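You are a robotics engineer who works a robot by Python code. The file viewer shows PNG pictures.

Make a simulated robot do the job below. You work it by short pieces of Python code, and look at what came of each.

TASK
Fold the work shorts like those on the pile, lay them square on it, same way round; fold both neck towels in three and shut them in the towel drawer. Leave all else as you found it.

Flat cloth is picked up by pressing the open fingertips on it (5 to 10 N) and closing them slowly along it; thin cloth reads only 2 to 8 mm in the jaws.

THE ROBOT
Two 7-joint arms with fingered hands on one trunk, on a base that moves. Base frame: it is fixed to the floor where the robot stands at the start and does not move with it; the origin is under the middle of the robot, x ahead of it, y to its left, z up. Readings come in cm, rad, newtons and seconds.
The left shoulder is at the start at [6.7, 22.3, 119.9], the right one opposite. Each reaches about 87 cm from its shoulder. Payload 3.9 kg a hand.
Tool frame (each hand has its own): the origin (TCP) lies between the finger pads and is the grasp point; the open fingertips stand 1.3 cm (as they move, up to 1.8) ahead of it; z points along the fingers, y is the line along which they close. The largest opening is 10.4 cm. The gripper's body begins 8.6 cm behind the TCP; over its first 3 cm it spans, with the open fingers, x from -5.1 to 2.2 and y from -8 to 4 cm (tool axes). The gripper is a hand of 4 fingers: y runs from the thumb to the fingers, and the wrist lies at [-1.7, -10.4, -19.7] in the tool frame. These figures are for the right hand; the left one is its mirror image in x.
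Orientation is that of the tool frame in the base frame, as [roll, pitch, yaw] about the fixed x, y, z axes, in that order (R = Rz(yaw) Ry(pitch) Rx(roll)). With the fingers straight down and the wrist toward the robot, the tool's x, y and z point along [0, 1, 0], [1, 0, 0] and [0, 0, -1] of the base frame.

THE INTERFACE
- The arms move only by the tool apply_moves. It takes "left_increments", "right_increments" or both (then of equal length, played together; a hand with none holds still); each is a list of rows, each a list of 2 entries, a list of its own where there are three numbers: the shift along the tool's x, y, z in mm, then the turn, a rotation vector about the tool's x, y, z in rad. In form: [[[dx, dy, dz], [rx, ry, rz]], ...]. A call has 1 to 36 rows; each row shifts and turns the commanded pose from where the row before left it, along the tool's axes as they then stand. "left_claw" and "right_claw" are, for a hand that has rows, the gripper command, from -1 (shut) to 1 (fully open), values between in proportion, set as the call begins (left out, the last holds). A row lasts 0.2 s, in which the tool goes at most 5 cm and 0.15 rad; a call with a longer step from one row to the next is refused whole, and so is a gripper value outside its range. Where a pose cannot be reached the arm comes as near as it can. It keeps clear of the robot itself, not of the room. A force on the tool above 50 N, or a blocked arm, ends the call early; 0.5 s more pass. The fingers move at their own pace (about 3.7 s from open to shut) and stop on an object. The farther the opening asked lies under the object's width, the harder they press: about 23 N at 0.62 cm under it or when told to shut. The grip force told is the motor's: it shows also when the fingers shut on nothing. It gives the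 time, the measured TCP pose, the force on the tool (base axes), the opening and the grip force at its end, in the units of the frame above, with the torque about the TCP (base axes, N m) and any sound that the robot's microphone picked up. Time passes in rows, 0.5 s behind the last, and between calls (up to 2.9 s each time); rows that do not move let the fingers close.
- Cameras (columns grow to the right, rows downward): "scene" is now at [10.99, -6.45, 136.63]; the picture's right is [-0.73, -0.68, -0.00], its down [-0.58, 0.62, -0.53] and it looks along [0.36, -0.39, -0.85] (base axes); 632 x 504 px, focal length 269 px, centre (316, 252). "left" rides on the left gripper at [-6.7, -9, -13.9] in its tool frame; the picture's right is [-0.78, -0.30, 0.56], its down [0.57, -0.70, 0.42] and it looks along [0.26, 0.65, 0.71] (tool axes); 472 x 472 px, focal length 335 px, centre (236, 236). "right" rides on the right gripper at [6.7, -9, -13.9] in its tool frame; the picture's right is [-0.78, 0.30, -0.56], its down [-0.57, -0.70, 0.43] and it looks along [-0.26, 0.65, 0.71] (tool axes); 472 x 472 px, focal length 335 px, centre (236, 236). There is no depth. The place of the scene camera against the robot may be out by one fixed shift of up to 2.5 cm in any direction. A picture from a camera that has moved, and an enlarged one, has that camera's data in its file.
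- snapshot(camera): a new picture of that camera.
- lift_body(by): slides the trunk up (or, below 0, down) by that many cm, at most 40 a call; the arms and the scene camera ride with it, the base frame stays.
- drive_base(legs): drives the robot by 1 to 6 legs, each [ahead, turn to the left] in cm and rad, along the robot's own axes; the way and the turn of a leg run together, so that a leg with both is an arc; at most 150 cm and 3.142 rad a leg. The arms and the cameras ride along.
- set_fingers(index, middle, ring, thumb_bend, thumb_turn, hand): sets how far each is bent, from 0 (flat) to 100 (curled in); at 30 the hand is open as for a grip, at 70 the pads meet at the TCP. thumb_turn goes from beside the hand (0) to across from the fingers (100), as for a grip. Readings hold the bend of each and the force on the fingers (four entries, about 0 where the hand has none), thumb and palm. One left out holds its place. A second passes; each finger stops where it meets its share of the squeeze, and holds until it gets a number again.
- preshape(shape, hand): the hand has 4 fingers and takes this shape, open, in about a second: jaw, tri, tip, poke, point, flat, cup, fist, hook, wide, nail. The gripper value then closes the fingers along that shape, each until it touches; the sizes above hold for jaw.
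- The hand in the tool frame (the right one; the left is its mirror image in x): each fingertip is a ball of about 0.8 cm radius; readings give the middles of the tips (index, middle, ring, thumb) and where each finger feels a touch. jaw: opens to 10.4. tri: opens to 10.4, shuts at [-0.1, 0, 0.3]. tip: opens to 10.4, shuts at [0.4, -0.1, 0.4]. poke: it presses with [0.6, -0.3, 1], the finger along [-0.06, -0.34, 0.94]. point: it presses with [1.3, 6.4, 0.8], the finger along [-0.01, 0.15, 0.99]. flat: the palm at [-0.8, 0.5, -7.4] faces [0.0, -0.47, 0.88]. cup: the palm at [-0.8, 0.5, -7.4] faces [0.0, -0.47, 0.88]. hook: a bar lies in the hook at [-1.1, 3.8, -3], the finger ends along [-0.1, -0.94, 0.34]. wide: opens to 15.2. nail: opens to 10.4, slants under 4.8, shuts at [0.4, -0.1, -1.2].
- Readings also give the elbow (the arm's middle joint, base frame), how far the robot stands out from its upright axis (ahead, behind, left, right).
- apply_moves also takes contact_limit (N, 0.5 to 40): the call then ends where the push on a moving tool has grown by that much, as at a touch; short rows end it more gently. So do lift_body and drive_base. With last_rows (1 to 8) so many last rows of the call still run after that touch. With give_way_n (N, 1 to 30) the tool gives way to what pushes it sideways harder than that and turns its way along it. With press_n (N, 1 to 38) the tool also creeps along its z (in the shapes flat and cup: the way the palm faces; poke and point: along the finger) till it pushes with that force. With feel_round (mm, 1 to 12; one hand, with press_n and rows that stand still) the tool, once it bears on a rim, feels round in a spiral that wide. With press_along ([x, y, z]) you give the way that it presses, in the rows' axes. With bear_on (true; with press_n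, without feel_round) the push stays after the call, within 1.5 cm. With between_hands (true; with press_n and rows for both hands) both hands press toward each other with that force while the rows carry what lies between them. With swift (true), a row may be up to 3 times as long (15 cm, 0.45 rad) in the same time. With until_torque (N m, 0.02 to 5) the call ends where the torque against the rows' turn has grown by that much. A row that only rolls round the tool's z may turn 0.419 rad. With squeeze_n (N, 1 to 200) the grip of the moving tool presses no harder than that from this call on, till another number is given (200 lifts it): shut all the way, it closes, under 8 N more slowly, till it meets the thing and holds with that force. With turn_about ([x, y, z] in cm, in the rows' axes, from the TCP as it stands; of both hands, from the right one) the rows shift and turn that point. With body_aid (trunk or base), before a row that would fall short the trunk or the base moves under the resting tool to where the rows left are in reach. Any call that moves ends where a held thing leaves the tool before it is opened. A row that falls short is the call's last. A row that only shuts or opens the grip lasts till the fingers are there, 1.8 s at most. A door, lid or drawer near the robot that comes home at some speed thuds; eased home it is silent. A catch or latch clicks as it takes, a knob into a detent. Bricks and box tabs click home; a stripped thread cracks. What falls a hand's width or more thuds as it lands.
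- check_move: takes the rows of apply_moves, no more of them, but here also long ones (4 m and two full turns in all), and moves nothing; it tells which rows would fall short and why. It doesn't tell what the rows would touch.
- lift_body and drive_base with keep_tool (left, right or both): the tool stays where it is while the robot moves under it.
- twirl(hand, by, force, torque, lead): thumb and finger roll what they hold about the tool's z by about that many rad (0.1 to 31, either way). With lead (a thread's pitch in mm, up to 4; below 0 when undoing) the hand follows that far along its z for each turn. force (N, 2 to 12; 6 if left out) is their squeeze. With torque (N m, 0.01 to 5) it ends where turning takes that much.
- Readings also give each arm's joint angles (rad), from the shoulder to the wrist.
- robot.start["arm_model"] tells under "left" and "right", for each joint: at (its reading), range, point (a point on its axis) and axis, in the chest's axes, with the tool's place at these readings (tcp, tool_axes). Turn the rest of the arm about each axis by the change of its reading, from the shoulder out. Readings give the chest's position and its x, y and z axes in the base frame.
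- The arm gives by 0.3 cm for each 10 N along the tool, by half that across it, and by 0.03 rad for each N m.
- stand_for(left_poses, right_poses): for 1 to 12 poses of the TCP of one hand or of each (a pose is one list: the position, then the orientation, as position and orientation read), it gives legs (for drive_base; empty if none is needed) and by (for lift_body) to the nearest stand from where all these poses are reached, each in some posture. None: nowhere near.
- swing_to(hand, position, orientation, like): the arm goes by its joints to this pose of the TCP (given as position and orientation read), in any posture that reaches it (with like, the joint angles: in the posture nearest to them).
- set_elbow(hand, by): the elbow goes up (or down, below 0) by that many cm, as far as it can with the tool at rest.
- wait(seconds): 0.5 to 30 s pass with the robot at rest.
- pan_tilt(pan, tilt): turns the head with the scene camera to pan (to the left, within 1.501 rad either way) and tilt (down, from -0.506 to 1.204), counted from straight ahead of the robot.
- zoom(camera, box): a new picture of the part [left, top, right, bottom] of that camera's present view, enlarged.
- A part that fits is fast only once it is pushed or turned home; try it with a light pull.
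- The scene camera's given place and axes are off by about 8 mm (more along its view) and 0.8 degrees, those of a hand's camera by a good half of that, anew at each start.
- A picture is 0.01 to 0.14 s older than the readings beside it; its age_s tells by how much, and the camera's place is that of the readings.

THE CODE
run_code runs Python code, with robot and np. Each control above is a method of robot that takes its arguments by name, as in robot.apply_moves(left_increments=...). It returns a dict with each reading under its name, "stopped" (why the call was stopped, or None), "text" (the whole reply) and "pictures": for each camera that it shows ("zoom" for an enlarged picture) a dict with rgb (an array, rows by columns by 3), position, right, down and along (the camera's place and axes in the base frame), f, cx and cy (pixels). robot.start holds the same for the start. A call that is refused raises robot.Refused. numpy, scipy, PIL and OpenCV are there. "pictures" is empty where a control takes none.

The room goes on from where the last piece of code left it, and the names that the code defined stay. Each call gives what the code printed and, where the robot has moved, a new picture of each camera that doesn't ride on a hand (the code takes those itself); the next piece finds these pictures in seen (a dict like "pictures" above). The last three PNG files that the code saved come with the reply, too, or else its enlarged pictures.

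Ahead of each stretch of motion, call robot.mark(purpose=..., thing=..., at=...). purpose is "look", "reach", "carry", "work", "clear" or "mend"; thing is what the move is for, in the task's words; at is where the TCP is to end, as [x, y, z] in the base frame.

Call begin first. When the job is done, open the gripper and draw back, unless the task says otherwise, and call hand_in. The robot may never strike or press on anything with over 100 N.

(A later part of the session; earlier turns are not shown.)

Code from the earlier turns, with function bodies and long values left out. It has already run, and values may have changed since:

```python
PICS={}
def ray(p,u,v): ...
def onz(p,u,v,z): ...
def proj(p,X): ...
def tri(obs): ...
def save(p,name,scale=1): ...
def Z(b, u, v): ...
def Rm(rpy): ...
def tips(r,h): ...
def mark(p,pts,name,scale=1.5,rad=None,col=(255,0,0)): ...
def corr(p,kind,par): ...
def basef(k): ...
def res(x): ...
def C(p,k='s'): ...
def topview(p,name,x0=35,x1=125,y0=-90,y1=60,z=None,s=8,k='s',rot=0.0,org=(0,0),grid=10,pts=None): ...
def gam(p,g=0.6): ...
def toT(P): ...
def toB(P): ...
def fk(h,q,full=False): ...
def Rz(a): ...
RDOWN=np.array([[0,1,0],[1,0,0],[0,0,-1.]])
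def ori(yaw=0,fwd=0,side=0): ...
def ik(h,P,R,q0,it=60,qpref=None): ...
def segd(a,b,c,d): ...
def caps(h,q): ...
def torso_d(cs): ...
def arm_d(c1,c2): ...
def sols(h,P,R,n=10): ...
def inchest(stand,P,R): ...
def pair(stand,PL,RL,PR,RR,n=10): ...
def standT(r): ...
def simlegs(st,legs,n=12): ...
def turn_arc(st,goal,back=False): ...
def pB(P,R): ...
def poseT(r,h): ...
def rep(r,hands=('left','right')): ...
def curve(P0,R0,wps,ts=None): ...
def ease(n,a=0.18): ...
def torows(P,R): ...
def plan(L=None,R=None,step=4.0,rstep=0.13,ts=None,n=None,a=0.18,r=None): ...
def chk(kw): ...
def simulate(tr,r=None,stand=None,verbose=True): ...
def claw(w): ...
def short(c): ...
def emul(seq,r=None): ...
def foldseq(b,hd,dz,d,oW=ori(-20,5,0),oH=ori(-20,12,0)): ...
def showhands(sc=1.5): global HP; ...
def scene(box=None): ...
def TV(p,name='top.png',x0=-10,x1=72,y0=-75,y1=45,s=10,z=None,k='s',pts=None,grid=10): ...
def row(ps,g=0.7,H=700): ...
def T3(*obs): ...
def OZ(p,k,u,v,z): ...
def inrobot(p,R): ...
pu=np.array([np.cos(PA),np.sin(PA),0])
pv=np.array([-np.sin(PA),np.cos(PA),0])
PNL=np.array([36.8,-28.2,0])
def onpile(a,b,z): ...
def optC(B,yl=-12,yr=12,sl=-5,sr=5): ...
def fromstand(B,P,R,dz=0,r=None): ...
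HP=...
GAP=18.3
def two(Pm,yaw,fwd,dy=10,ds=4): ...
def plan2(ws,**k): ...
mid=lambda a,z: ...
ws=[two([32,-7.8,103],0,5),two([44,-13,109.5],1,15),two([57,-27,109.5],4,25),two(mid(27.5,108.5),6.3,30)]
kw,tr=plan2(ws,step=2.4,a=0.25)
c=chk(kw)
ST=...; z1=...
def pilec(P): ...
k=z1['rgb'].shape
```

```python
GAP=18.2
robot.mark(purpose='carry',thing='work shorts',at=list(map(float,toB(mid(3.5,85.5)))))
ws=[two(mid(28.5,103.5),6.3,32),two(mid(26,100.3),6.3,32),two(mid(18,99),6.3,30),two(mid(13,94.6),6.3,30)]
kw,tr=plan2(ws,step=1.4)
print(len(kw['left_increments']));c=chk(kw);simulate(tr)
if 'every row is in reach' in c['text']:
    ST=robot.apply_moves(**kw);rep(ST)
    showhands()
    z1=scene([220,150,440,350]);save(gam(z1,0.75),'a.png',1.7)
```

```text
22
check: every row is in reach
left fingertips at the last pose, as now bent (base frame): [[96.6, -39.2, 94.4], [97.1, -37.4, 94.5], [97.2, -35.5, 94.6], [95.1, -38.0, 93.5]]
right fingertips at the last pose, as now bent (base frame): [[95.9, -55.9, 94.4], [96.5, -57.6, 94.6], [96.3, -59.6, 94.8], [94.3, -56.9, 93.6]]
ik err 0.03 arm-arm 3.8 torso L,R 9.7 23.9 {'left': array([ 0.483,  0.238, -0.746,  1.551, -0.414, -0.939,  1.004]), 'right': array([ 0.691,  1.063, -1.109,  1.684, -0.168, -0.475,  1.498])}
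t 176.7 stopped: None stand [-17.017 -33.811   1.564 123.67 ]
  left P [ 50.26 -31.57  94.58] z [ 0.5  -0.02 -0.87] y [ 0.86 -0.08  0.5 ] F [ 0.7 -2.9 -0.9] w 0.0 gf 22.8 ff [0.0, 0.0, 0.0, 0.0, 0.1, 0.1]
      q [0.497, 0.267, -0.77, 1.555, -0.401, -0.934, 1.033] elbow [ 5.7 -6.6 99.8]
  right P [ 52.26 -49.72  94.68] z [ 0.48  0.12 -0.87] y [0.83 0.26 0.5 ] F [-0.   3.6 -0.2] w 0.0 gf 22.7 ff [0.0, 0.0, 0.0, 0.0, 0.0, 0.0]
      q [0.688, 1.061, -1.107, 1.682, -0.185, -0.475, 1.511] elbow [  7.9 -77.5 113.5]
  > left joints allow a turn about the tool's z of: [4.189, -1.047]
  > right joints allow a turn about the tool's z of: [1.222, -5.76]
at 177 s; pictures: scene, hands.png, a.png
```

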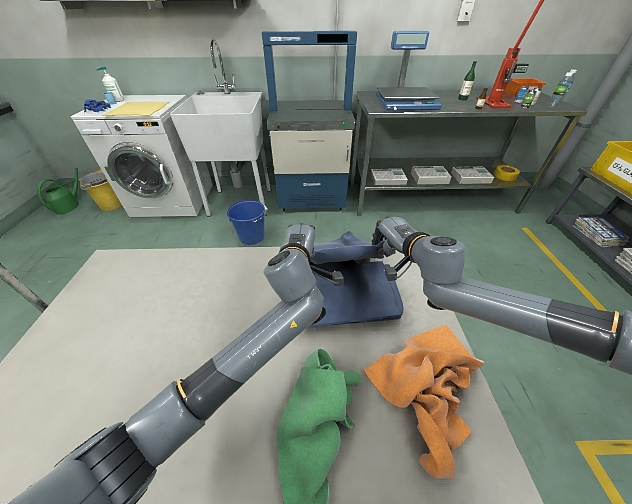

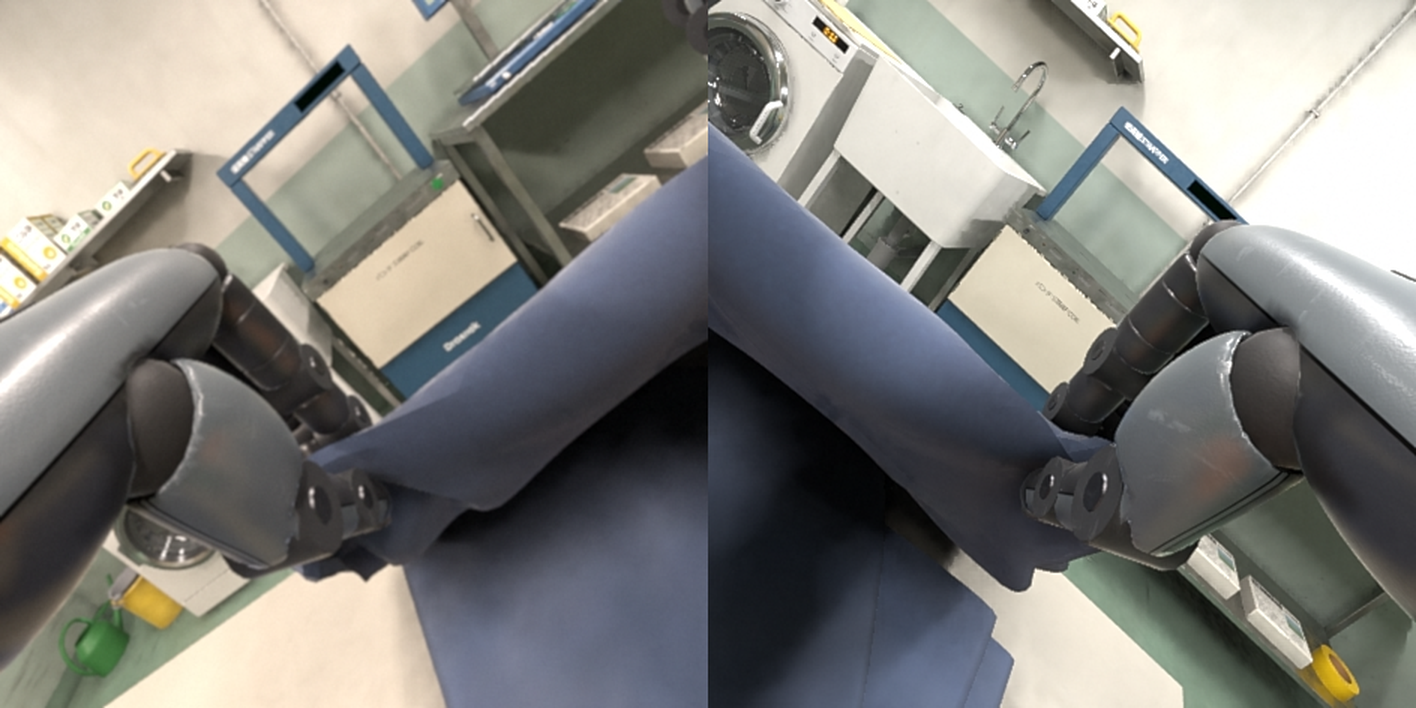

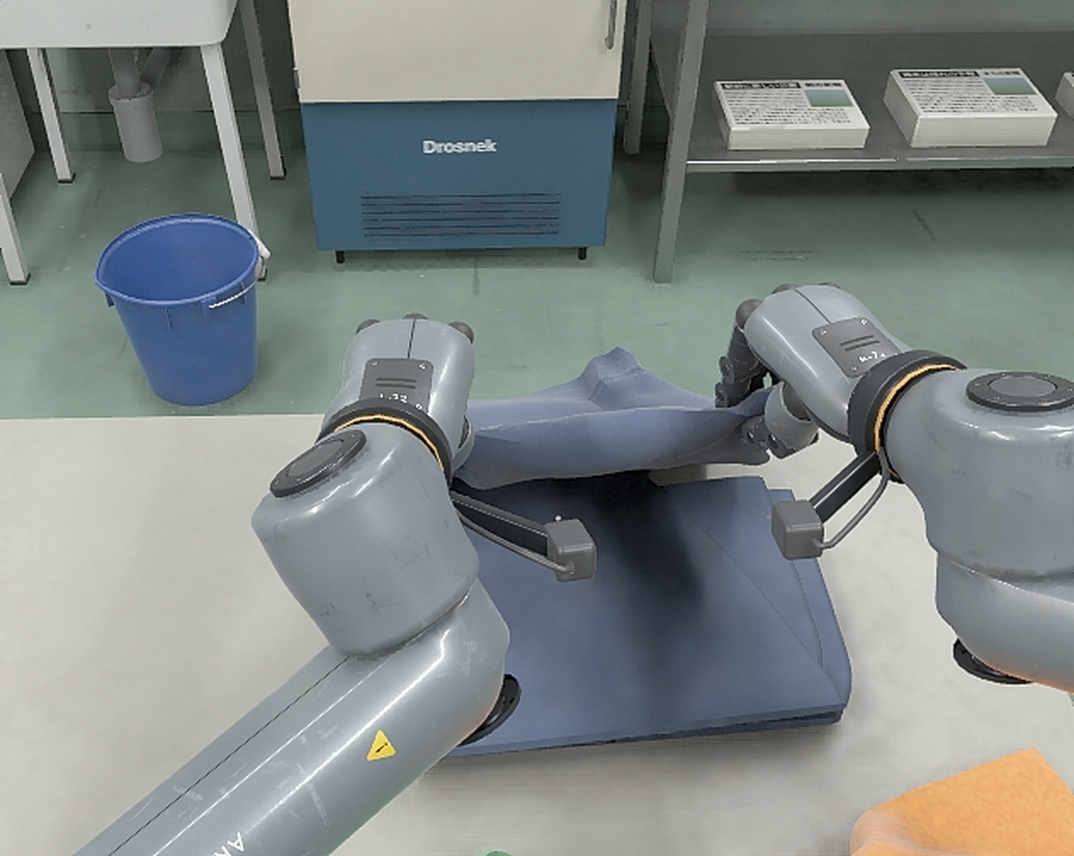

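```python
GAP=18.1
ws=[two(mid(8,90),6.3,32),two(mid(3.6,85.6),6.3,33)]
kw,tr=plan2(ws,step=1.3)
print(len(kw['left_increments']));c=chk(kw);simulate(tr)
if 'every row is in reach' in c['text']:
    ST=robot.apply_moves(**kw,contact_limit=8);rep(ST)
    showhands()
    z1=scene([250,215,440,365]);save(gam(z1,0.75),'a.png',1.7)
```

```text
12
check: every row is in reach
left fingertips at the last pose, as now bent (base frame): [[87.2, -38.9, 85.4], [87.7, -37.2, 85.6], [87.7, -35.3, 85.7], [85.7, -37.7, 84.5]]
right fingertips at the last pose, as now bent (base frame): [[86.5, -55.5, 85.4], [87.0, -57.3, 85.6], [86.8, -59.2, 85.7], [84.9, -56.5, 84.5]]
ik err 0.04 arm-arm 3.7 torso L,R 5.2 21.6 {'left': array([ 0.213,  0.288, -0.896,  1.594, -0.816, -0.857,  1.31 ]), 'right': array([ 0.224,  0.967, -0.871,  1.714, -0.769, -0.418,  1.741])}
t 182.7 stopped: None stand [-17.09  -33.801   1.569 123.57 ]
  left P [ 40.89 -32.66  85.68] z [ 0.53 -0.01 -0.85] y [ 0.84 -0.08  0.53] F [ 1.3 -1.3  0.9] w 0.0 gf 22.9 ff [0.0, 0.1, 0.0, 0.0, 0.0, 0.0]
      q [0.215, 0.283, -0.894, 1.597, -0.808, -0.867, 1.304] elbow [-2.4 -5.6 96.2]
  right P [ 42.85 -50.71  85.78] z [ 0.52  0.13 -0.85] y [0.8  0.26 0.53] F [2.4 2.  3.2] w 0.0 gf 23.6 ff [0.0, 0.0, 0.0, 0.1, 0.0, 0.0]
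      q [0.225, 0.976, -0.871, 1.726, -0.737, -0.422, 1.717] elbow [ -1.3 -78.  106.5]
  > left joints allow a turn about the tool's z of: [4.014, -0.698]
  > right joints allow a turn about the tool's z of: [1.222, -5.585]
at 183 s; pictures: scene, hands.png, a.png
```

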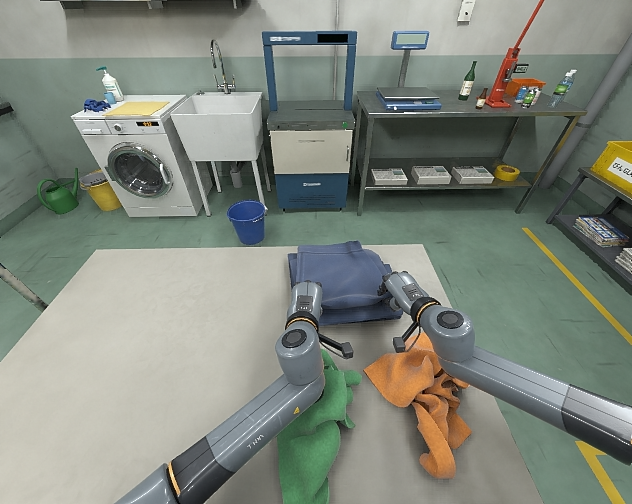

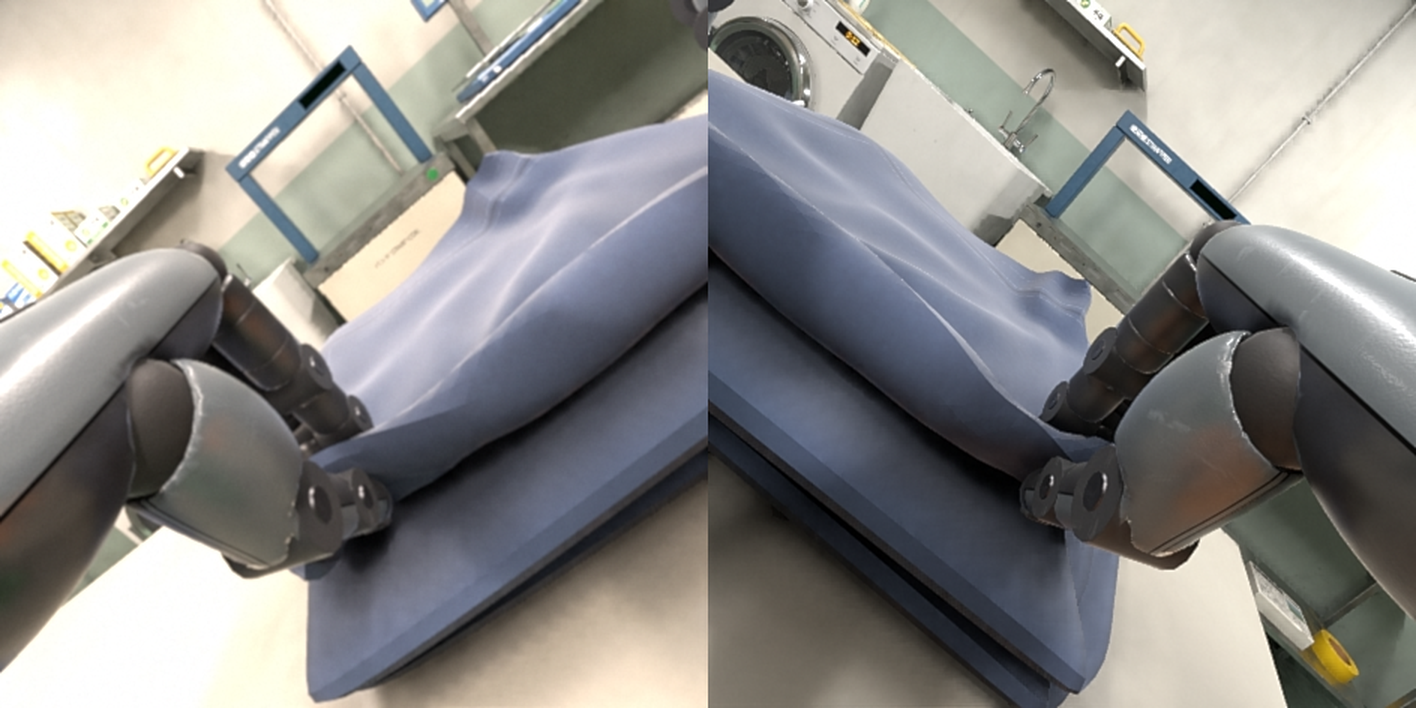

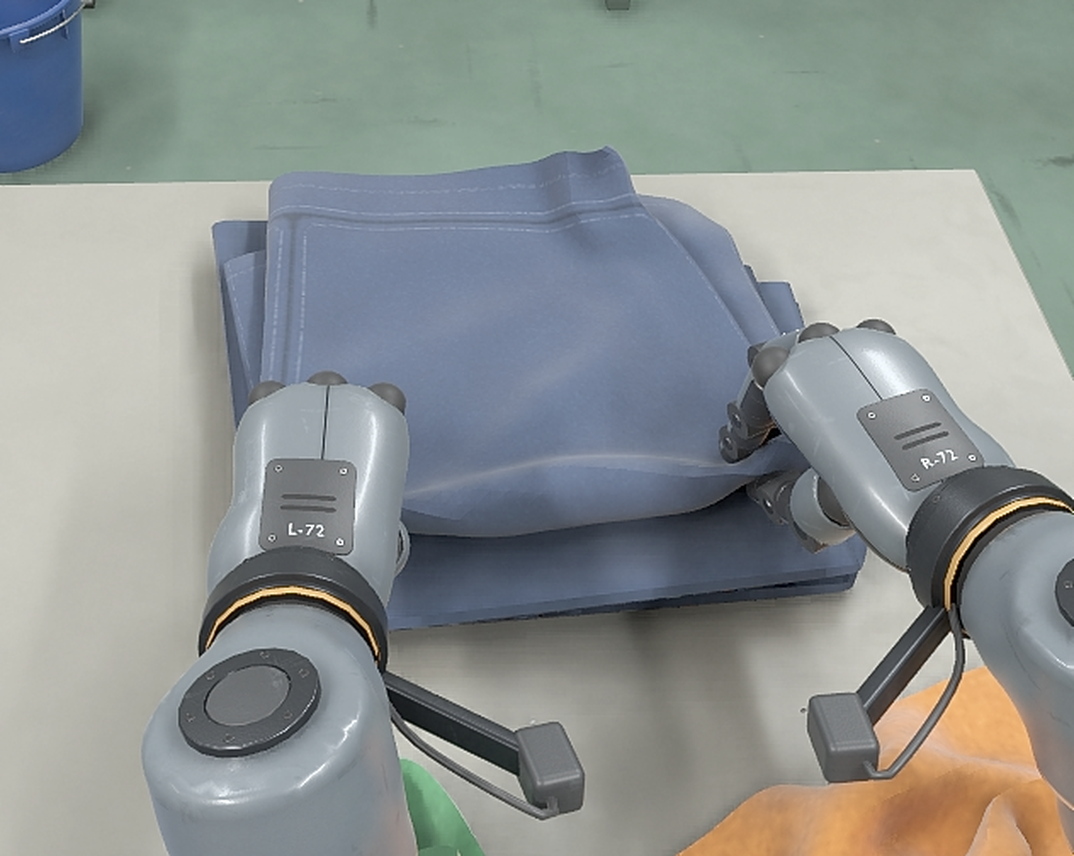

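```python
for nm,(u,v) in dict(wL=(272,180),wR=(610,150),hemLi=(226,262),hemR=(725,232),foldLow=(500,535),ridge=(600,458)).items():
    print(nm,[pilec(OZ(z1,'s',u/1.7,v/1.7,z)) for z in (83,84.5,86,87.5)])
for nm,(u,v) in dict(FL=(214,224),h2=(790,283),NR=(866,565),Nmid=(600,595)).items(): print('pile',nm,pilec(OZ(z1,'s',u/1.7,v/1.7,82.3 if nm[0]!='h' else 81.5)))
X,e=T3((z1,'s',610/1.7,150/1.7),(HP['l'],'l',505/1.5,151/1.5),(HP['r'],'r',(1088-708)/1.5,280/1.5));print('wR tri',pilec(X),e)
print('pile NL by left cam',pilec(OZ(HP['l'],'l',310/1.5,668/1.5,82.3)),'pile NR by right cam',pilec(OZ(HP['r'],'r',(1090-708)/1.5,668/1.5,82.3)))
print('our left edge by left cam',[pilec(OZ(HP['l'],'l',297/1.5,572/1.5,z)) for z in (83.5,85,86)])
za_=scene([270,228,410,290]);save(gam(za_,0.7),'a.png',2)
```

```text
wL [array([28.2,  3.2, 83. ]), array([26.5,  3.1, 84.5]), array([24.8,  3. , 86. ]), array([23.2,  3. , 87.5])]
wR [array([28. , 23.1, 83. ]), array([26.4, 22.5, 84.5]), array([24.7, 21.9, 86. ]), array([23. , 21.4, 87.5])]
hemLi [array([21.9,  0.1, 83. ]), array([20.3,  0.1, 84.5]), array([18.8,  0.1, 86. ]), array([17.3,  0.1, 87.5])]
hemR [array([20.3, 27.7, 83. ]), array([18.8, 27. , 84.5]), array([17.3, 26.4, 86. ]), array([15.9, 25.6, 87.5])]
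foldLow [array([ 2.3, 11.3, 83. ]), array([ 1.3, 11.1, 84.5]), array([ 0.2, 10.8, 86. ]), array([-0.9, 10.5, 87.5])]
ridge [array([ 6., 17., 83.]), array([ 4.8, 16.5, 84.5]), array([ 3.8, 16.1, 86. ]), array([ 2.6, 15.7, 87.5])]
pile FL [25.8 -0.4 82.3]
pile h2 [17.3 30.7 81.5]
pile NR [-1.3 27.7 82.3]
pile Nmid [-1.1 15.3 82.3]
wR tri [21.5 21.1 88.3] [0.38 0.92 0.64]
pile NL by left cam [ 0.7 -0.2 82.3] pile NR by right cam [ 0.1 27.5 82.3]
our left edge by left cam [array([ 3.9,  0.2, 83.5]), array([ 1.3,  1.7, 85. ]), array([-0.4,  2.6, 86. ])]
at 183 s; pictures: a.png
```

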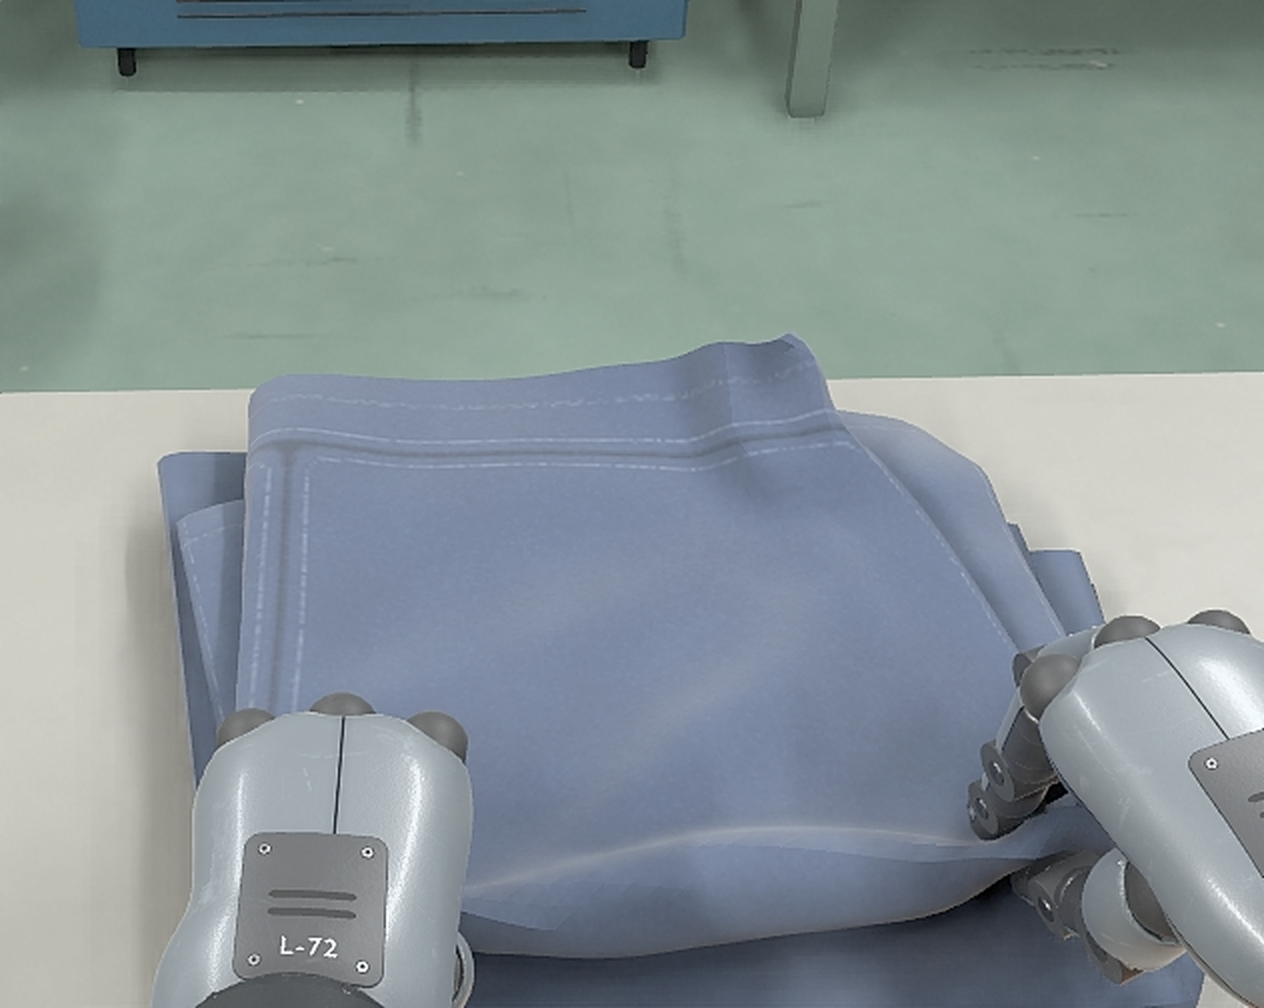

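```python
mid=lambda a,z,b=14.3: onpile(a,b,z)
kw,tr=plan2([two(mid(2.5,85.8),6.3,35)],step=0.5)
ST=robot.apply_moves(**kw)
robot.mark(purpose='clear',thing='work shorts',at=list(map(float,toB(mid(-4,92)))))
ws=[two(mid(2.3,86.3),6.3,35),two(mid(-0.5,87.2),6.3,35),two(mid(-3.5,92),6.3,28)]
kw,tr=plan2(ws,ts=[0,.35,.68,1],n=16,a=0)
c=chk(kw)
ST=robot.apply_moves(**kw,left_claw=claw(4.5),right_claw=claw(4.5));rep(ST)
showhands()
z1=scene([250,215,440,365]);save(gam(z1,0.75),'a.png',1.7)
```

```text
check: every row is in reach
left fingertips at the last pose, as now bent (base frame): [[80.0, -39.1, 91.7], [80.6, -37.3, 91.9], [80.7, -35.4, 92.0], [78.5, -37.9, 91.0]]
right fingertips at the last pose, as now bent (base frame): [[79.4, -55.7, 91.6], [79.9, -57.4, 91.8], [79.8, -59.4, 91.9], [77.7, -56.7, 90.8]]
t 188.7 stopped: None stand [-17.1   -33.802   1.564 123.61 ]
  left P [ 33.87 -33.76  91.99] z [ 0.47 -0.01 -0.89] y [ 0.88 -0.08  0.46] F [-0.2 -0.2 -0.1] w 4.52 gf 0.1 ff [0.0, 0.0, 0.1, 0.0, 0.1, 0.0]
      q [0.112, 0.284, -0.939, 1.953, -0.686, -1.121, 1.044] elbow [-5.7 -5.5 95.6]
  right P [ 35.83 -51.78  91.83] z [ 0.45  0.12 -0.89] y [0.84 0.27 0.46] F [0.  0.4 0.1] w 4.52 gf 0.0 ff [0.0, 0.0, 0.0, 0.1, 0.0, 0.1]
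      q [0.154, 1.295, -0.878, 2.142, -0.473, -0.585, 1.618] elbow [ -3.9 -82.8 114. ]
  > left joints allow a turn about the tool's z of: [5.585, -0.698]
  > right joints allow a turn about the tool's z of: [1.222, -5.585]
at 189 s; pictures: scene, hands.png, a.png
```

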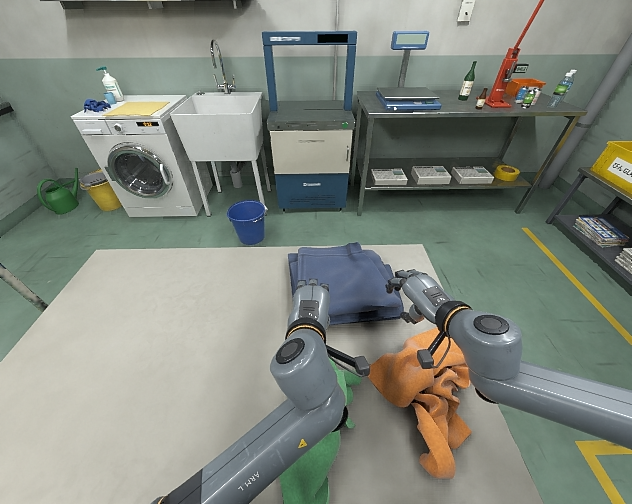

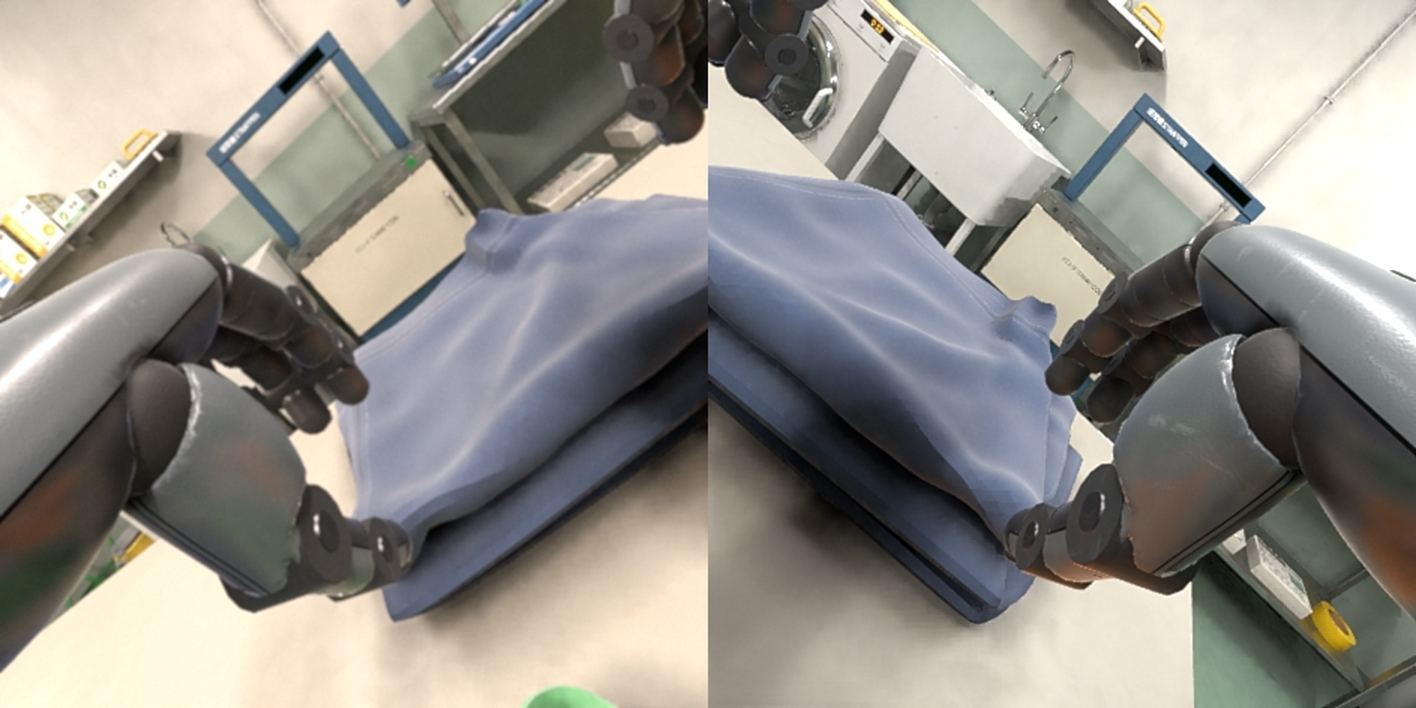

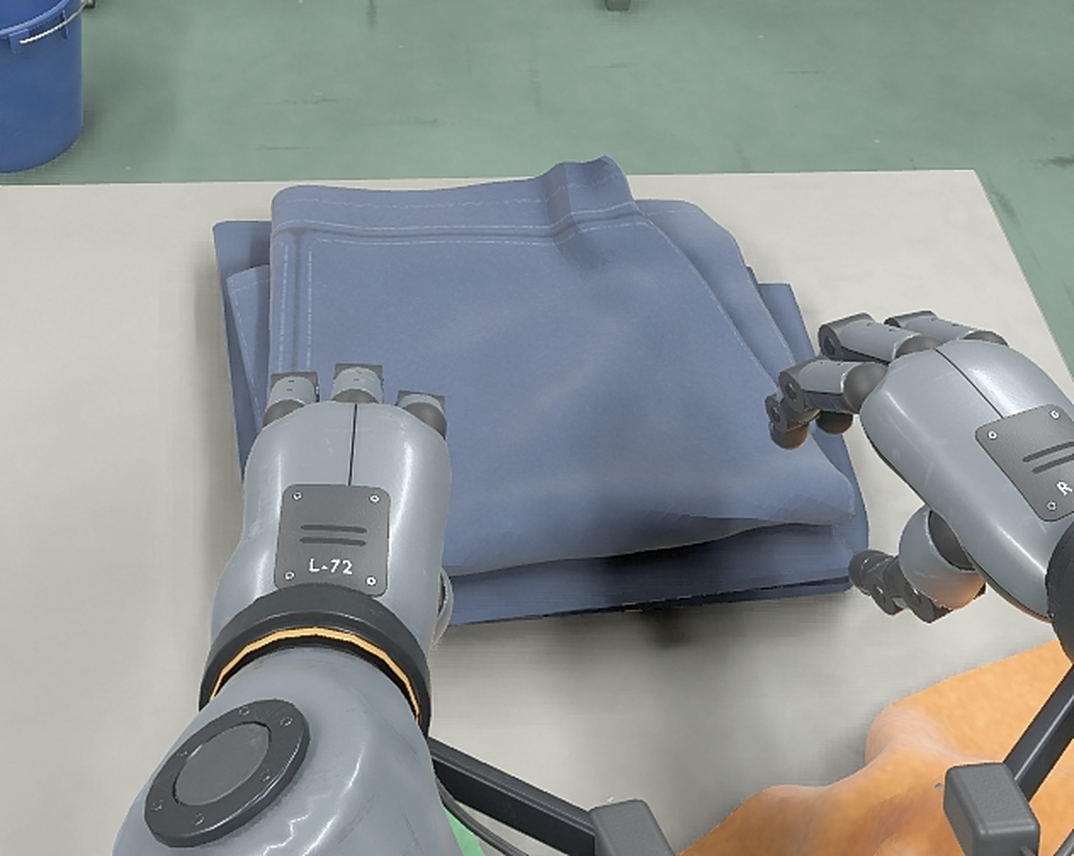

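```python
zl=robot.zoom(camera='left',box=[222,100,472,350])['pictures']['zoom'];zr=robot.zoom(camera='right',box=[20,100,270,350])['pictures']['zoom']
save(row([zl,zr],0.8,800),'a.png')
for nm,o in dict(wR=[(z1,'s',607/1.7,157/1.7),(HP['l'],'l',492/1.5,209/1.5),(HP['r'],'r',(1055-708)/1.5,307/1.5)],hump=[(z1,'s',560/1.7,165/1.7),(HP['l'],'l',466/1.5,238/1.5),(HP['r'],'r',(1028-708)/1.5,297/1.5)],wL=[(z1,'s',282/1.7,188/1.7),(HP['r'],'r',(890-708)/1.5,195/1.5)],leg=[(z1,'s',690/1.7,203/1.7),(HP['l'],'l',610/1.5,199/1.5)]).items():
    X,e=T3(*o);print(nm,pilec(X),e)
```

```text
wR [21.2 20.9 88.3] [0.3  0.67 0.41]
hump [22.3 18.5 87.2] [0.12 0.24 0.2 ]
wL [25.   3.5 85.1] [0.19 0.19]
leg [23.4 28.7 81.4] [1.91 1.91]
at 189 s; pictures: a.png
```

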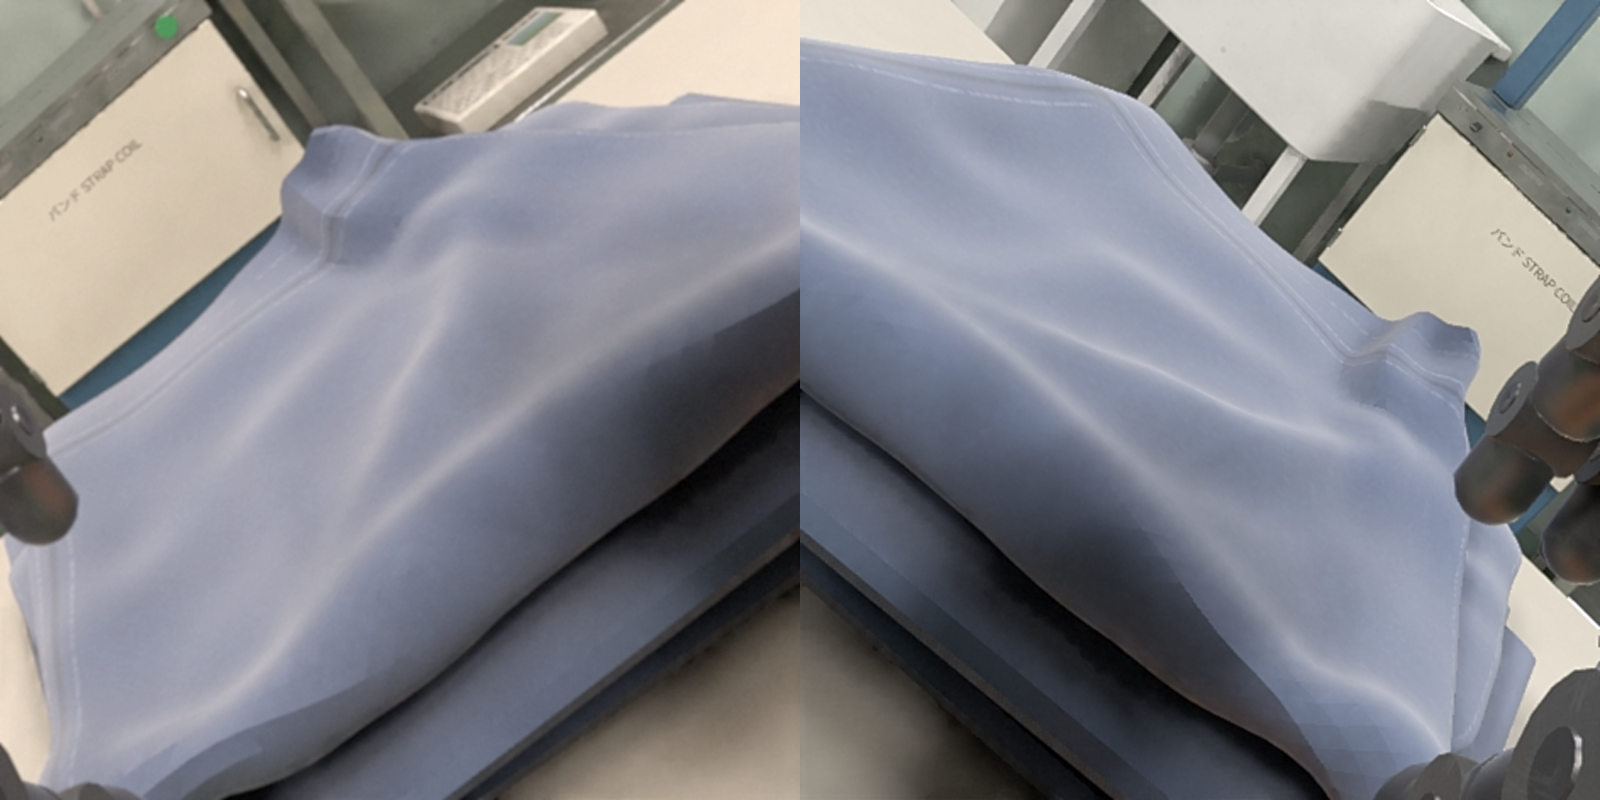

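```python
pat=onpile(20.3,19.6,88.5)
robot.mark(purpose='work',thing='work shorts',at=list(map(float,toB(onpile(20.3,19.6,85)))))
kw,tr=plan(L=[([27,-25,99],ori(-15,15)),([12,-13,100],ori(-25,0))],R=[(onpile(12,21,94),ori(12,20)),(onpile(20.3,19.6,90),ori(10,14))],ts=[0,.5,1],step=2.6)
c=chk(kw);simulate(tr)
if 'every row is in reach' in c['text']:
    ST=robot.apply_moves(**kw,right_claw=claw(1.5),left_claw=claw(6));rep(ST)
    kw,tr=plan(R=[(onpile(20.5,19.8,84.2),None)],step=1.0)
    c=chk(kw)
    ST=robot.apply_moves(**kw,contact_limit=6);rep(ST,('right',))
    P,R=poseT(ST,'right')
    robot.mark(purpose='clear',thing='work shorts',at=list(map(float,toB([30,-62,103]))))
    kw,tr=plan(R=[(P+[0,0,6],None),([48,-54,99],ori(15,10)),([28,-66,103],ori(25,0))],step=3)
    c=chk(kw)
    ST=robot.apply_moves(**kw);rep(ST,('right',))
    z1=scene([250,215,440,365]);save(gam(z1,0.75),'a.png',1.5)
    showhands()
```

```text
check: left hand would fall short: row 11, 12, 13, 14, 15, 16, 17, 18, 19 (row 11: the arm would meet the robot's body; short by 0.6 cm and 0.017 rad; the last pose is in reach with the trunk moved by 15.0 cm; with body_aid the robot looks for a place from which the rows are in reach)
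left fingertips at the last pose, as now bent (base frame): [[63.1, -17.0, 99.6], [64.3, -15.3, 99.6], [65.4, -13.5, 100.0], [58.5, -12.8, 99.7]]
right fingertips at the last pose, as now bent (base frame): [[106.0, -52.4, 90.4], [106.1, -54.5, 90.4], [106.0, -56.6, 90.7], [100.0, -53.6, 89.0]]
ik err 33.33 arm-arm 4.1 torso L,R -6.0 19.6 {'left': array([-0.094, -0.361, -0.166,  2.457, -0.189, -1.967, -0.546]), 'right': array([ 0.971,  0.724, -1.23 ,  1.285,  0.435, -0.647,  1.112])}
at 189 s; pictures: scene
```

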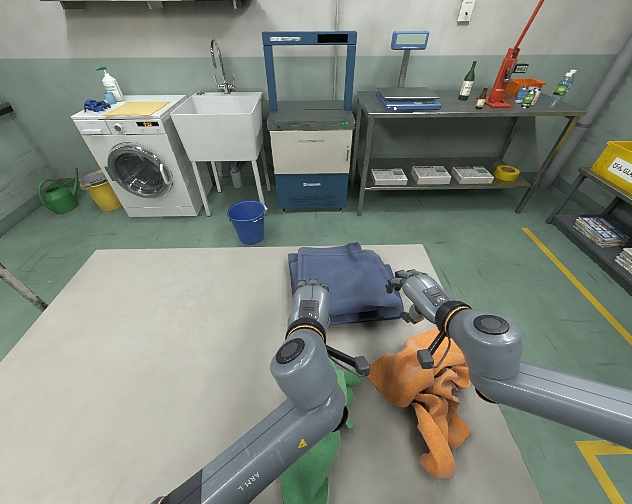

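```python
kw,tr=plan(L=[([30,-24,97],ori(-20,15)),([22,-6,95],ori(-45,0))],R=[(onpile(12,21,94),ori(12,20)),(onpile(20.3,19.6,90),ori(10,14))],ts=[0,.5,1],step=2.6)
c=chk(kw);simulate(tr)
if 'every row is in reach' in c['text']:
    ST=robot.apply_moves(**kw,right_claw=claw(1.5),left_claw=claw(6));rep(ST)
    kw,tr=plan(R=[(onpile(20.5,19.8,84.2),None)],step=1.0)
    c=chk(kw)
    ST=robot.apply_moves(**kw,contact_limit=6);rep(ST,('right',))
    P,R=poseT(ST,'right')
    robot.mark(purpose='clear',thing='work shorts',at=list(map(float,toB([30,-74,98]))))
    kw,tr=plan(R=[(P+[0,0,6],None),([47,-58,97],ori(20,10)),([30,-74,98],ori(40,0))],step=3)
    c=chk(kw)
    if 'every row is in reach' in c['text']:
        ST=robot.apply_moves(**kw,right_claw=claw(6));rep(ST,('right',))
    z1=scene([250,215,440,365]);save(gam(z1,0.75),'a.png',1.5)
    showhands()
```

```text
check: every row is in reach
left fingertips at the last pose, as now bent (base frame): [[73.0, -12.1, 94.5], [74.7, -10.8, 94.5], [76.4, -9.6, 94.9], [70.1, -6.5, 94.6]]
right fingertips at the last pose, as now bent (base frame): [[106.0, -52.4, 90.4], [106.1, -54.5, 90.4], [106.0, -56.6, 90.7], [100.0, -53.6, 89.0]]
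ik err 0.04 arm-arm 4.0 torso L,R -2.8 19.5 {'left': array([-0.067,  0.003,  0.262,  2.438,  0.636, -1.957, -0.717]), 'right': array([ 0.971,  0.724, -1.229,  1.285,  0.435, -0.647,  1.112])}
t 193.2 stopped: None stand [-17.09  -33.801   1.569 123.58 ]
  left P [22.07 -5.93 94.95] z [ 0.   -0.01 -1.  ] y [ 0.71 -0.71  0.01] F [-0.5 -0.4 -0.2] w 5.94 gf 0.0 ff [0.0, 0.0, 0.1, 0.1, 0.1, 0.0]
      q [-0.272, 0.6, 0.166, 2.463, 1.031, -1.515, -0.389] elbow [-16.3   5.2 100.3]
  right P [ 59.12 -45.39  90.01] z [ 0.23  0.04 -0.97] y [0.96 0.17 0.24] F [-0.4  0.2  0.3] w 1.48 gf 0.0 ff [0.0, 0.0, 0.0, 0.1, 0.0, 0.0]
      q [0.974, 0.723, -1.227, 1.286, 0.443, -0.653, 1.107] elbow [ 15.8 -68.2 113.2]
  > left joints allow a turn about the tool's z of: [3.491, -0.175]
  > right joints allow a turn about the tool's z of: [1.571, -0.349]
check: every row is in reach
right fingertips at the last pose, as now bent (base frame): [[104.8, -52.9, 84.2], [104.9, -54.8, 84.2], [104.9, -56.8, 84.6], [101.8, -53.8, 83.6]]
t 196.0 stopped: stopped in row 7 (right hand): the force on the tool changed by as much as was asked; the commanded pose now lies on the row's line, as far along as the tool got stand [-17.2   -33.807   1.558 123.59 ]
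  right P [ 59.28 -45.56  85.62] z [ 0.24  0.04 -0.97] y [0.96 0.17 0.24] F [ 0.1 -0.2  2.3] w 1.52 gf 0.1 ff [0.0, 0.0, 0.0, 0.0, 0.0, 0.0]
      q [0.92, 0.637, -1.223, 1.147, 0.365, -0.565, 1.119] elbow [ 15.5 -66.5 110.8]
  > right joints allow a turn about the tool's z of: [1.396, -0.349]
  > stopped in row 7 (right hand): the force on the tool changed by as much as was asked; the commanded pose now lies on the row's line, as far along as the tool got
check: every row is in reach
right fingertips at the last pose, as now bent (base frame): [[71.1, -76.1, 97.4], [72.1, -77.7, 97.4], [73.1, -79.4, 97.8], [68.8, -78.5, 97.5]]
t 201.0 stopped: None stand [-17.128 -33.817   1.564 123.63 ]
  right P [ 30.04 -74.08  97.72] z [ 0.  0. -1.] y [0.76 0.65 0.  ] F [0.1 0.2 0.1] w 5.76 gf 0.0 ff [0.1, 0.0, 0.1, 0.0, 0.1, 0.0]
      q [0.866, 2.016, -1.234, 2.08, 2.246, -0.546, -0.728] elbow [ -7.6 -82.8 134.5]
  > right joints allow a turn about the tool's z of: [0.175, -2.967]
at 201 s; pictures: scene, a.png, hands.png
```

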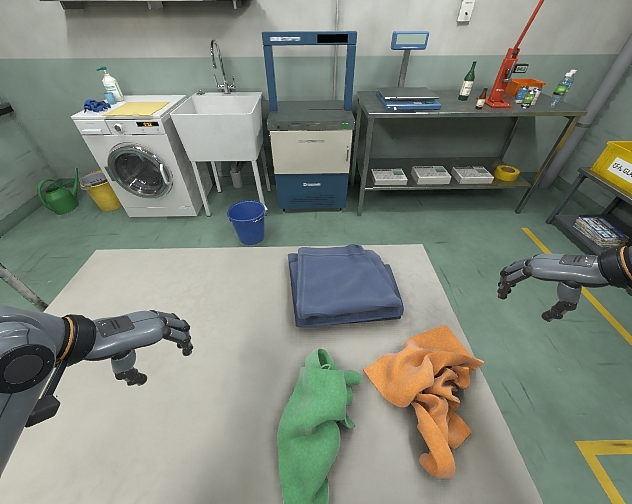

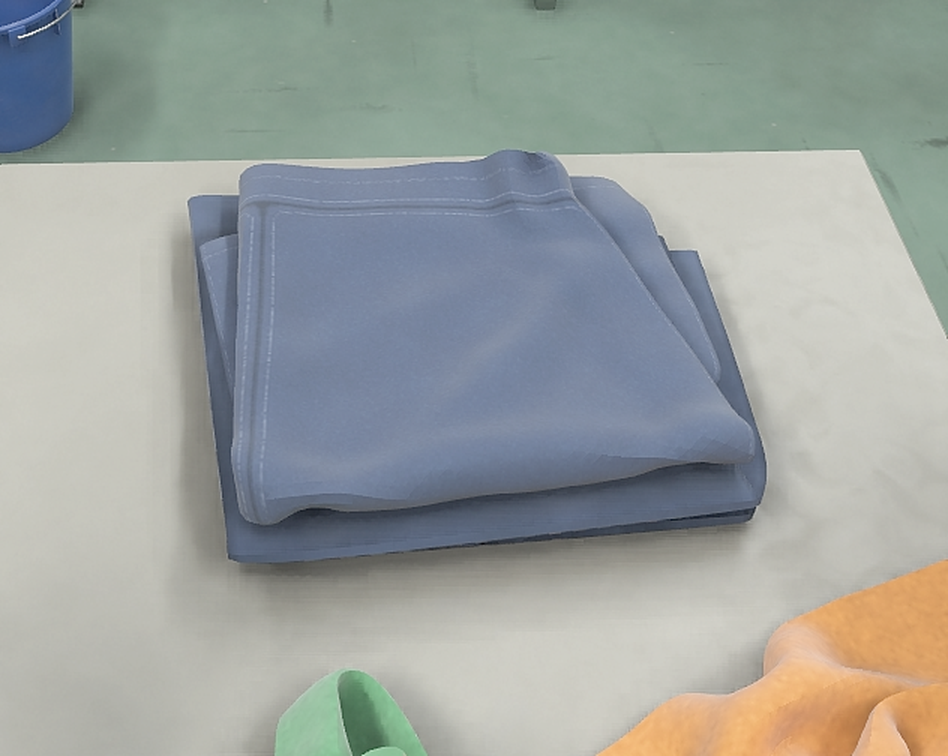

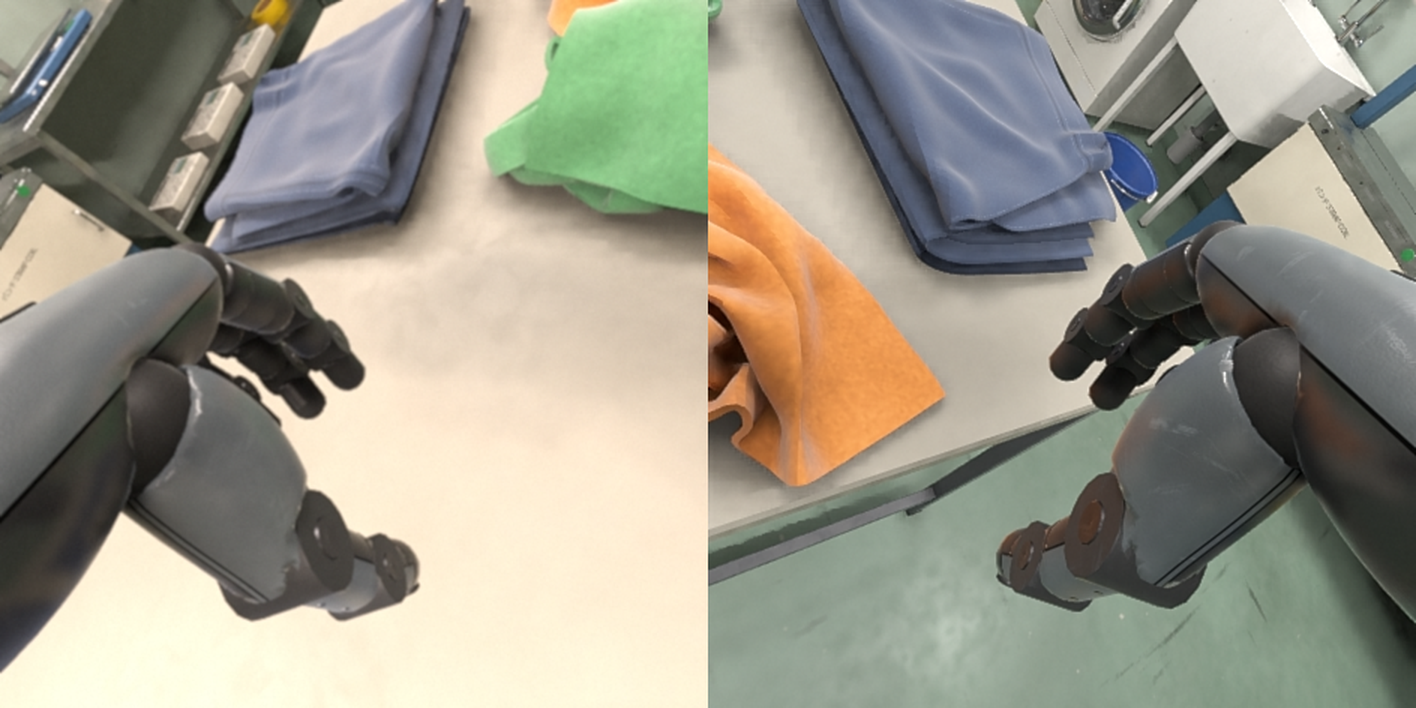

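```python
robot.mark(purpose='look',thing='neck towels',at=list(map(float,toB([22,-6,95]))))
ST=robot.pan_tilt(pan=-0.15,tilt=1.0)
s=scene();PICS['s6']=s
for nm,P in dict(g=[16,-33,84],o=[22,-58,83]).items(): print(nm,proj(C(s),toB(P)))
def zoomat(P,half,cam='scene',p=None):
    k={'scene':'s','left':'l','right':'r'}[cam]
    p=robot.snapshot(camera=cam)['pictures'][cam] if p is None else p
    u,v=proj(C(p,k),toB(P));H,W=p['rgb'].shape[:2];hw=half*W/H
    u=np.clip(u,hw,W-hw);v=np.clip(v,half,H-half)
    return robot.zoom(camera=cam,box=[int(u-hw),int(v-half),int(u+hw),int(v+half)])['pictures']['zoom']
zg=zoomat([16,-33,84],80,p=s);zo=zoomat([22,-58,83],80,p=s)
save(zg,'a.png',1.8);save(zo,'b.png',1.8)
```

```text
g [303.336 319.344]
o [408.464 281.874]
at 202 s; pictures: scene, a.png, b.png
```

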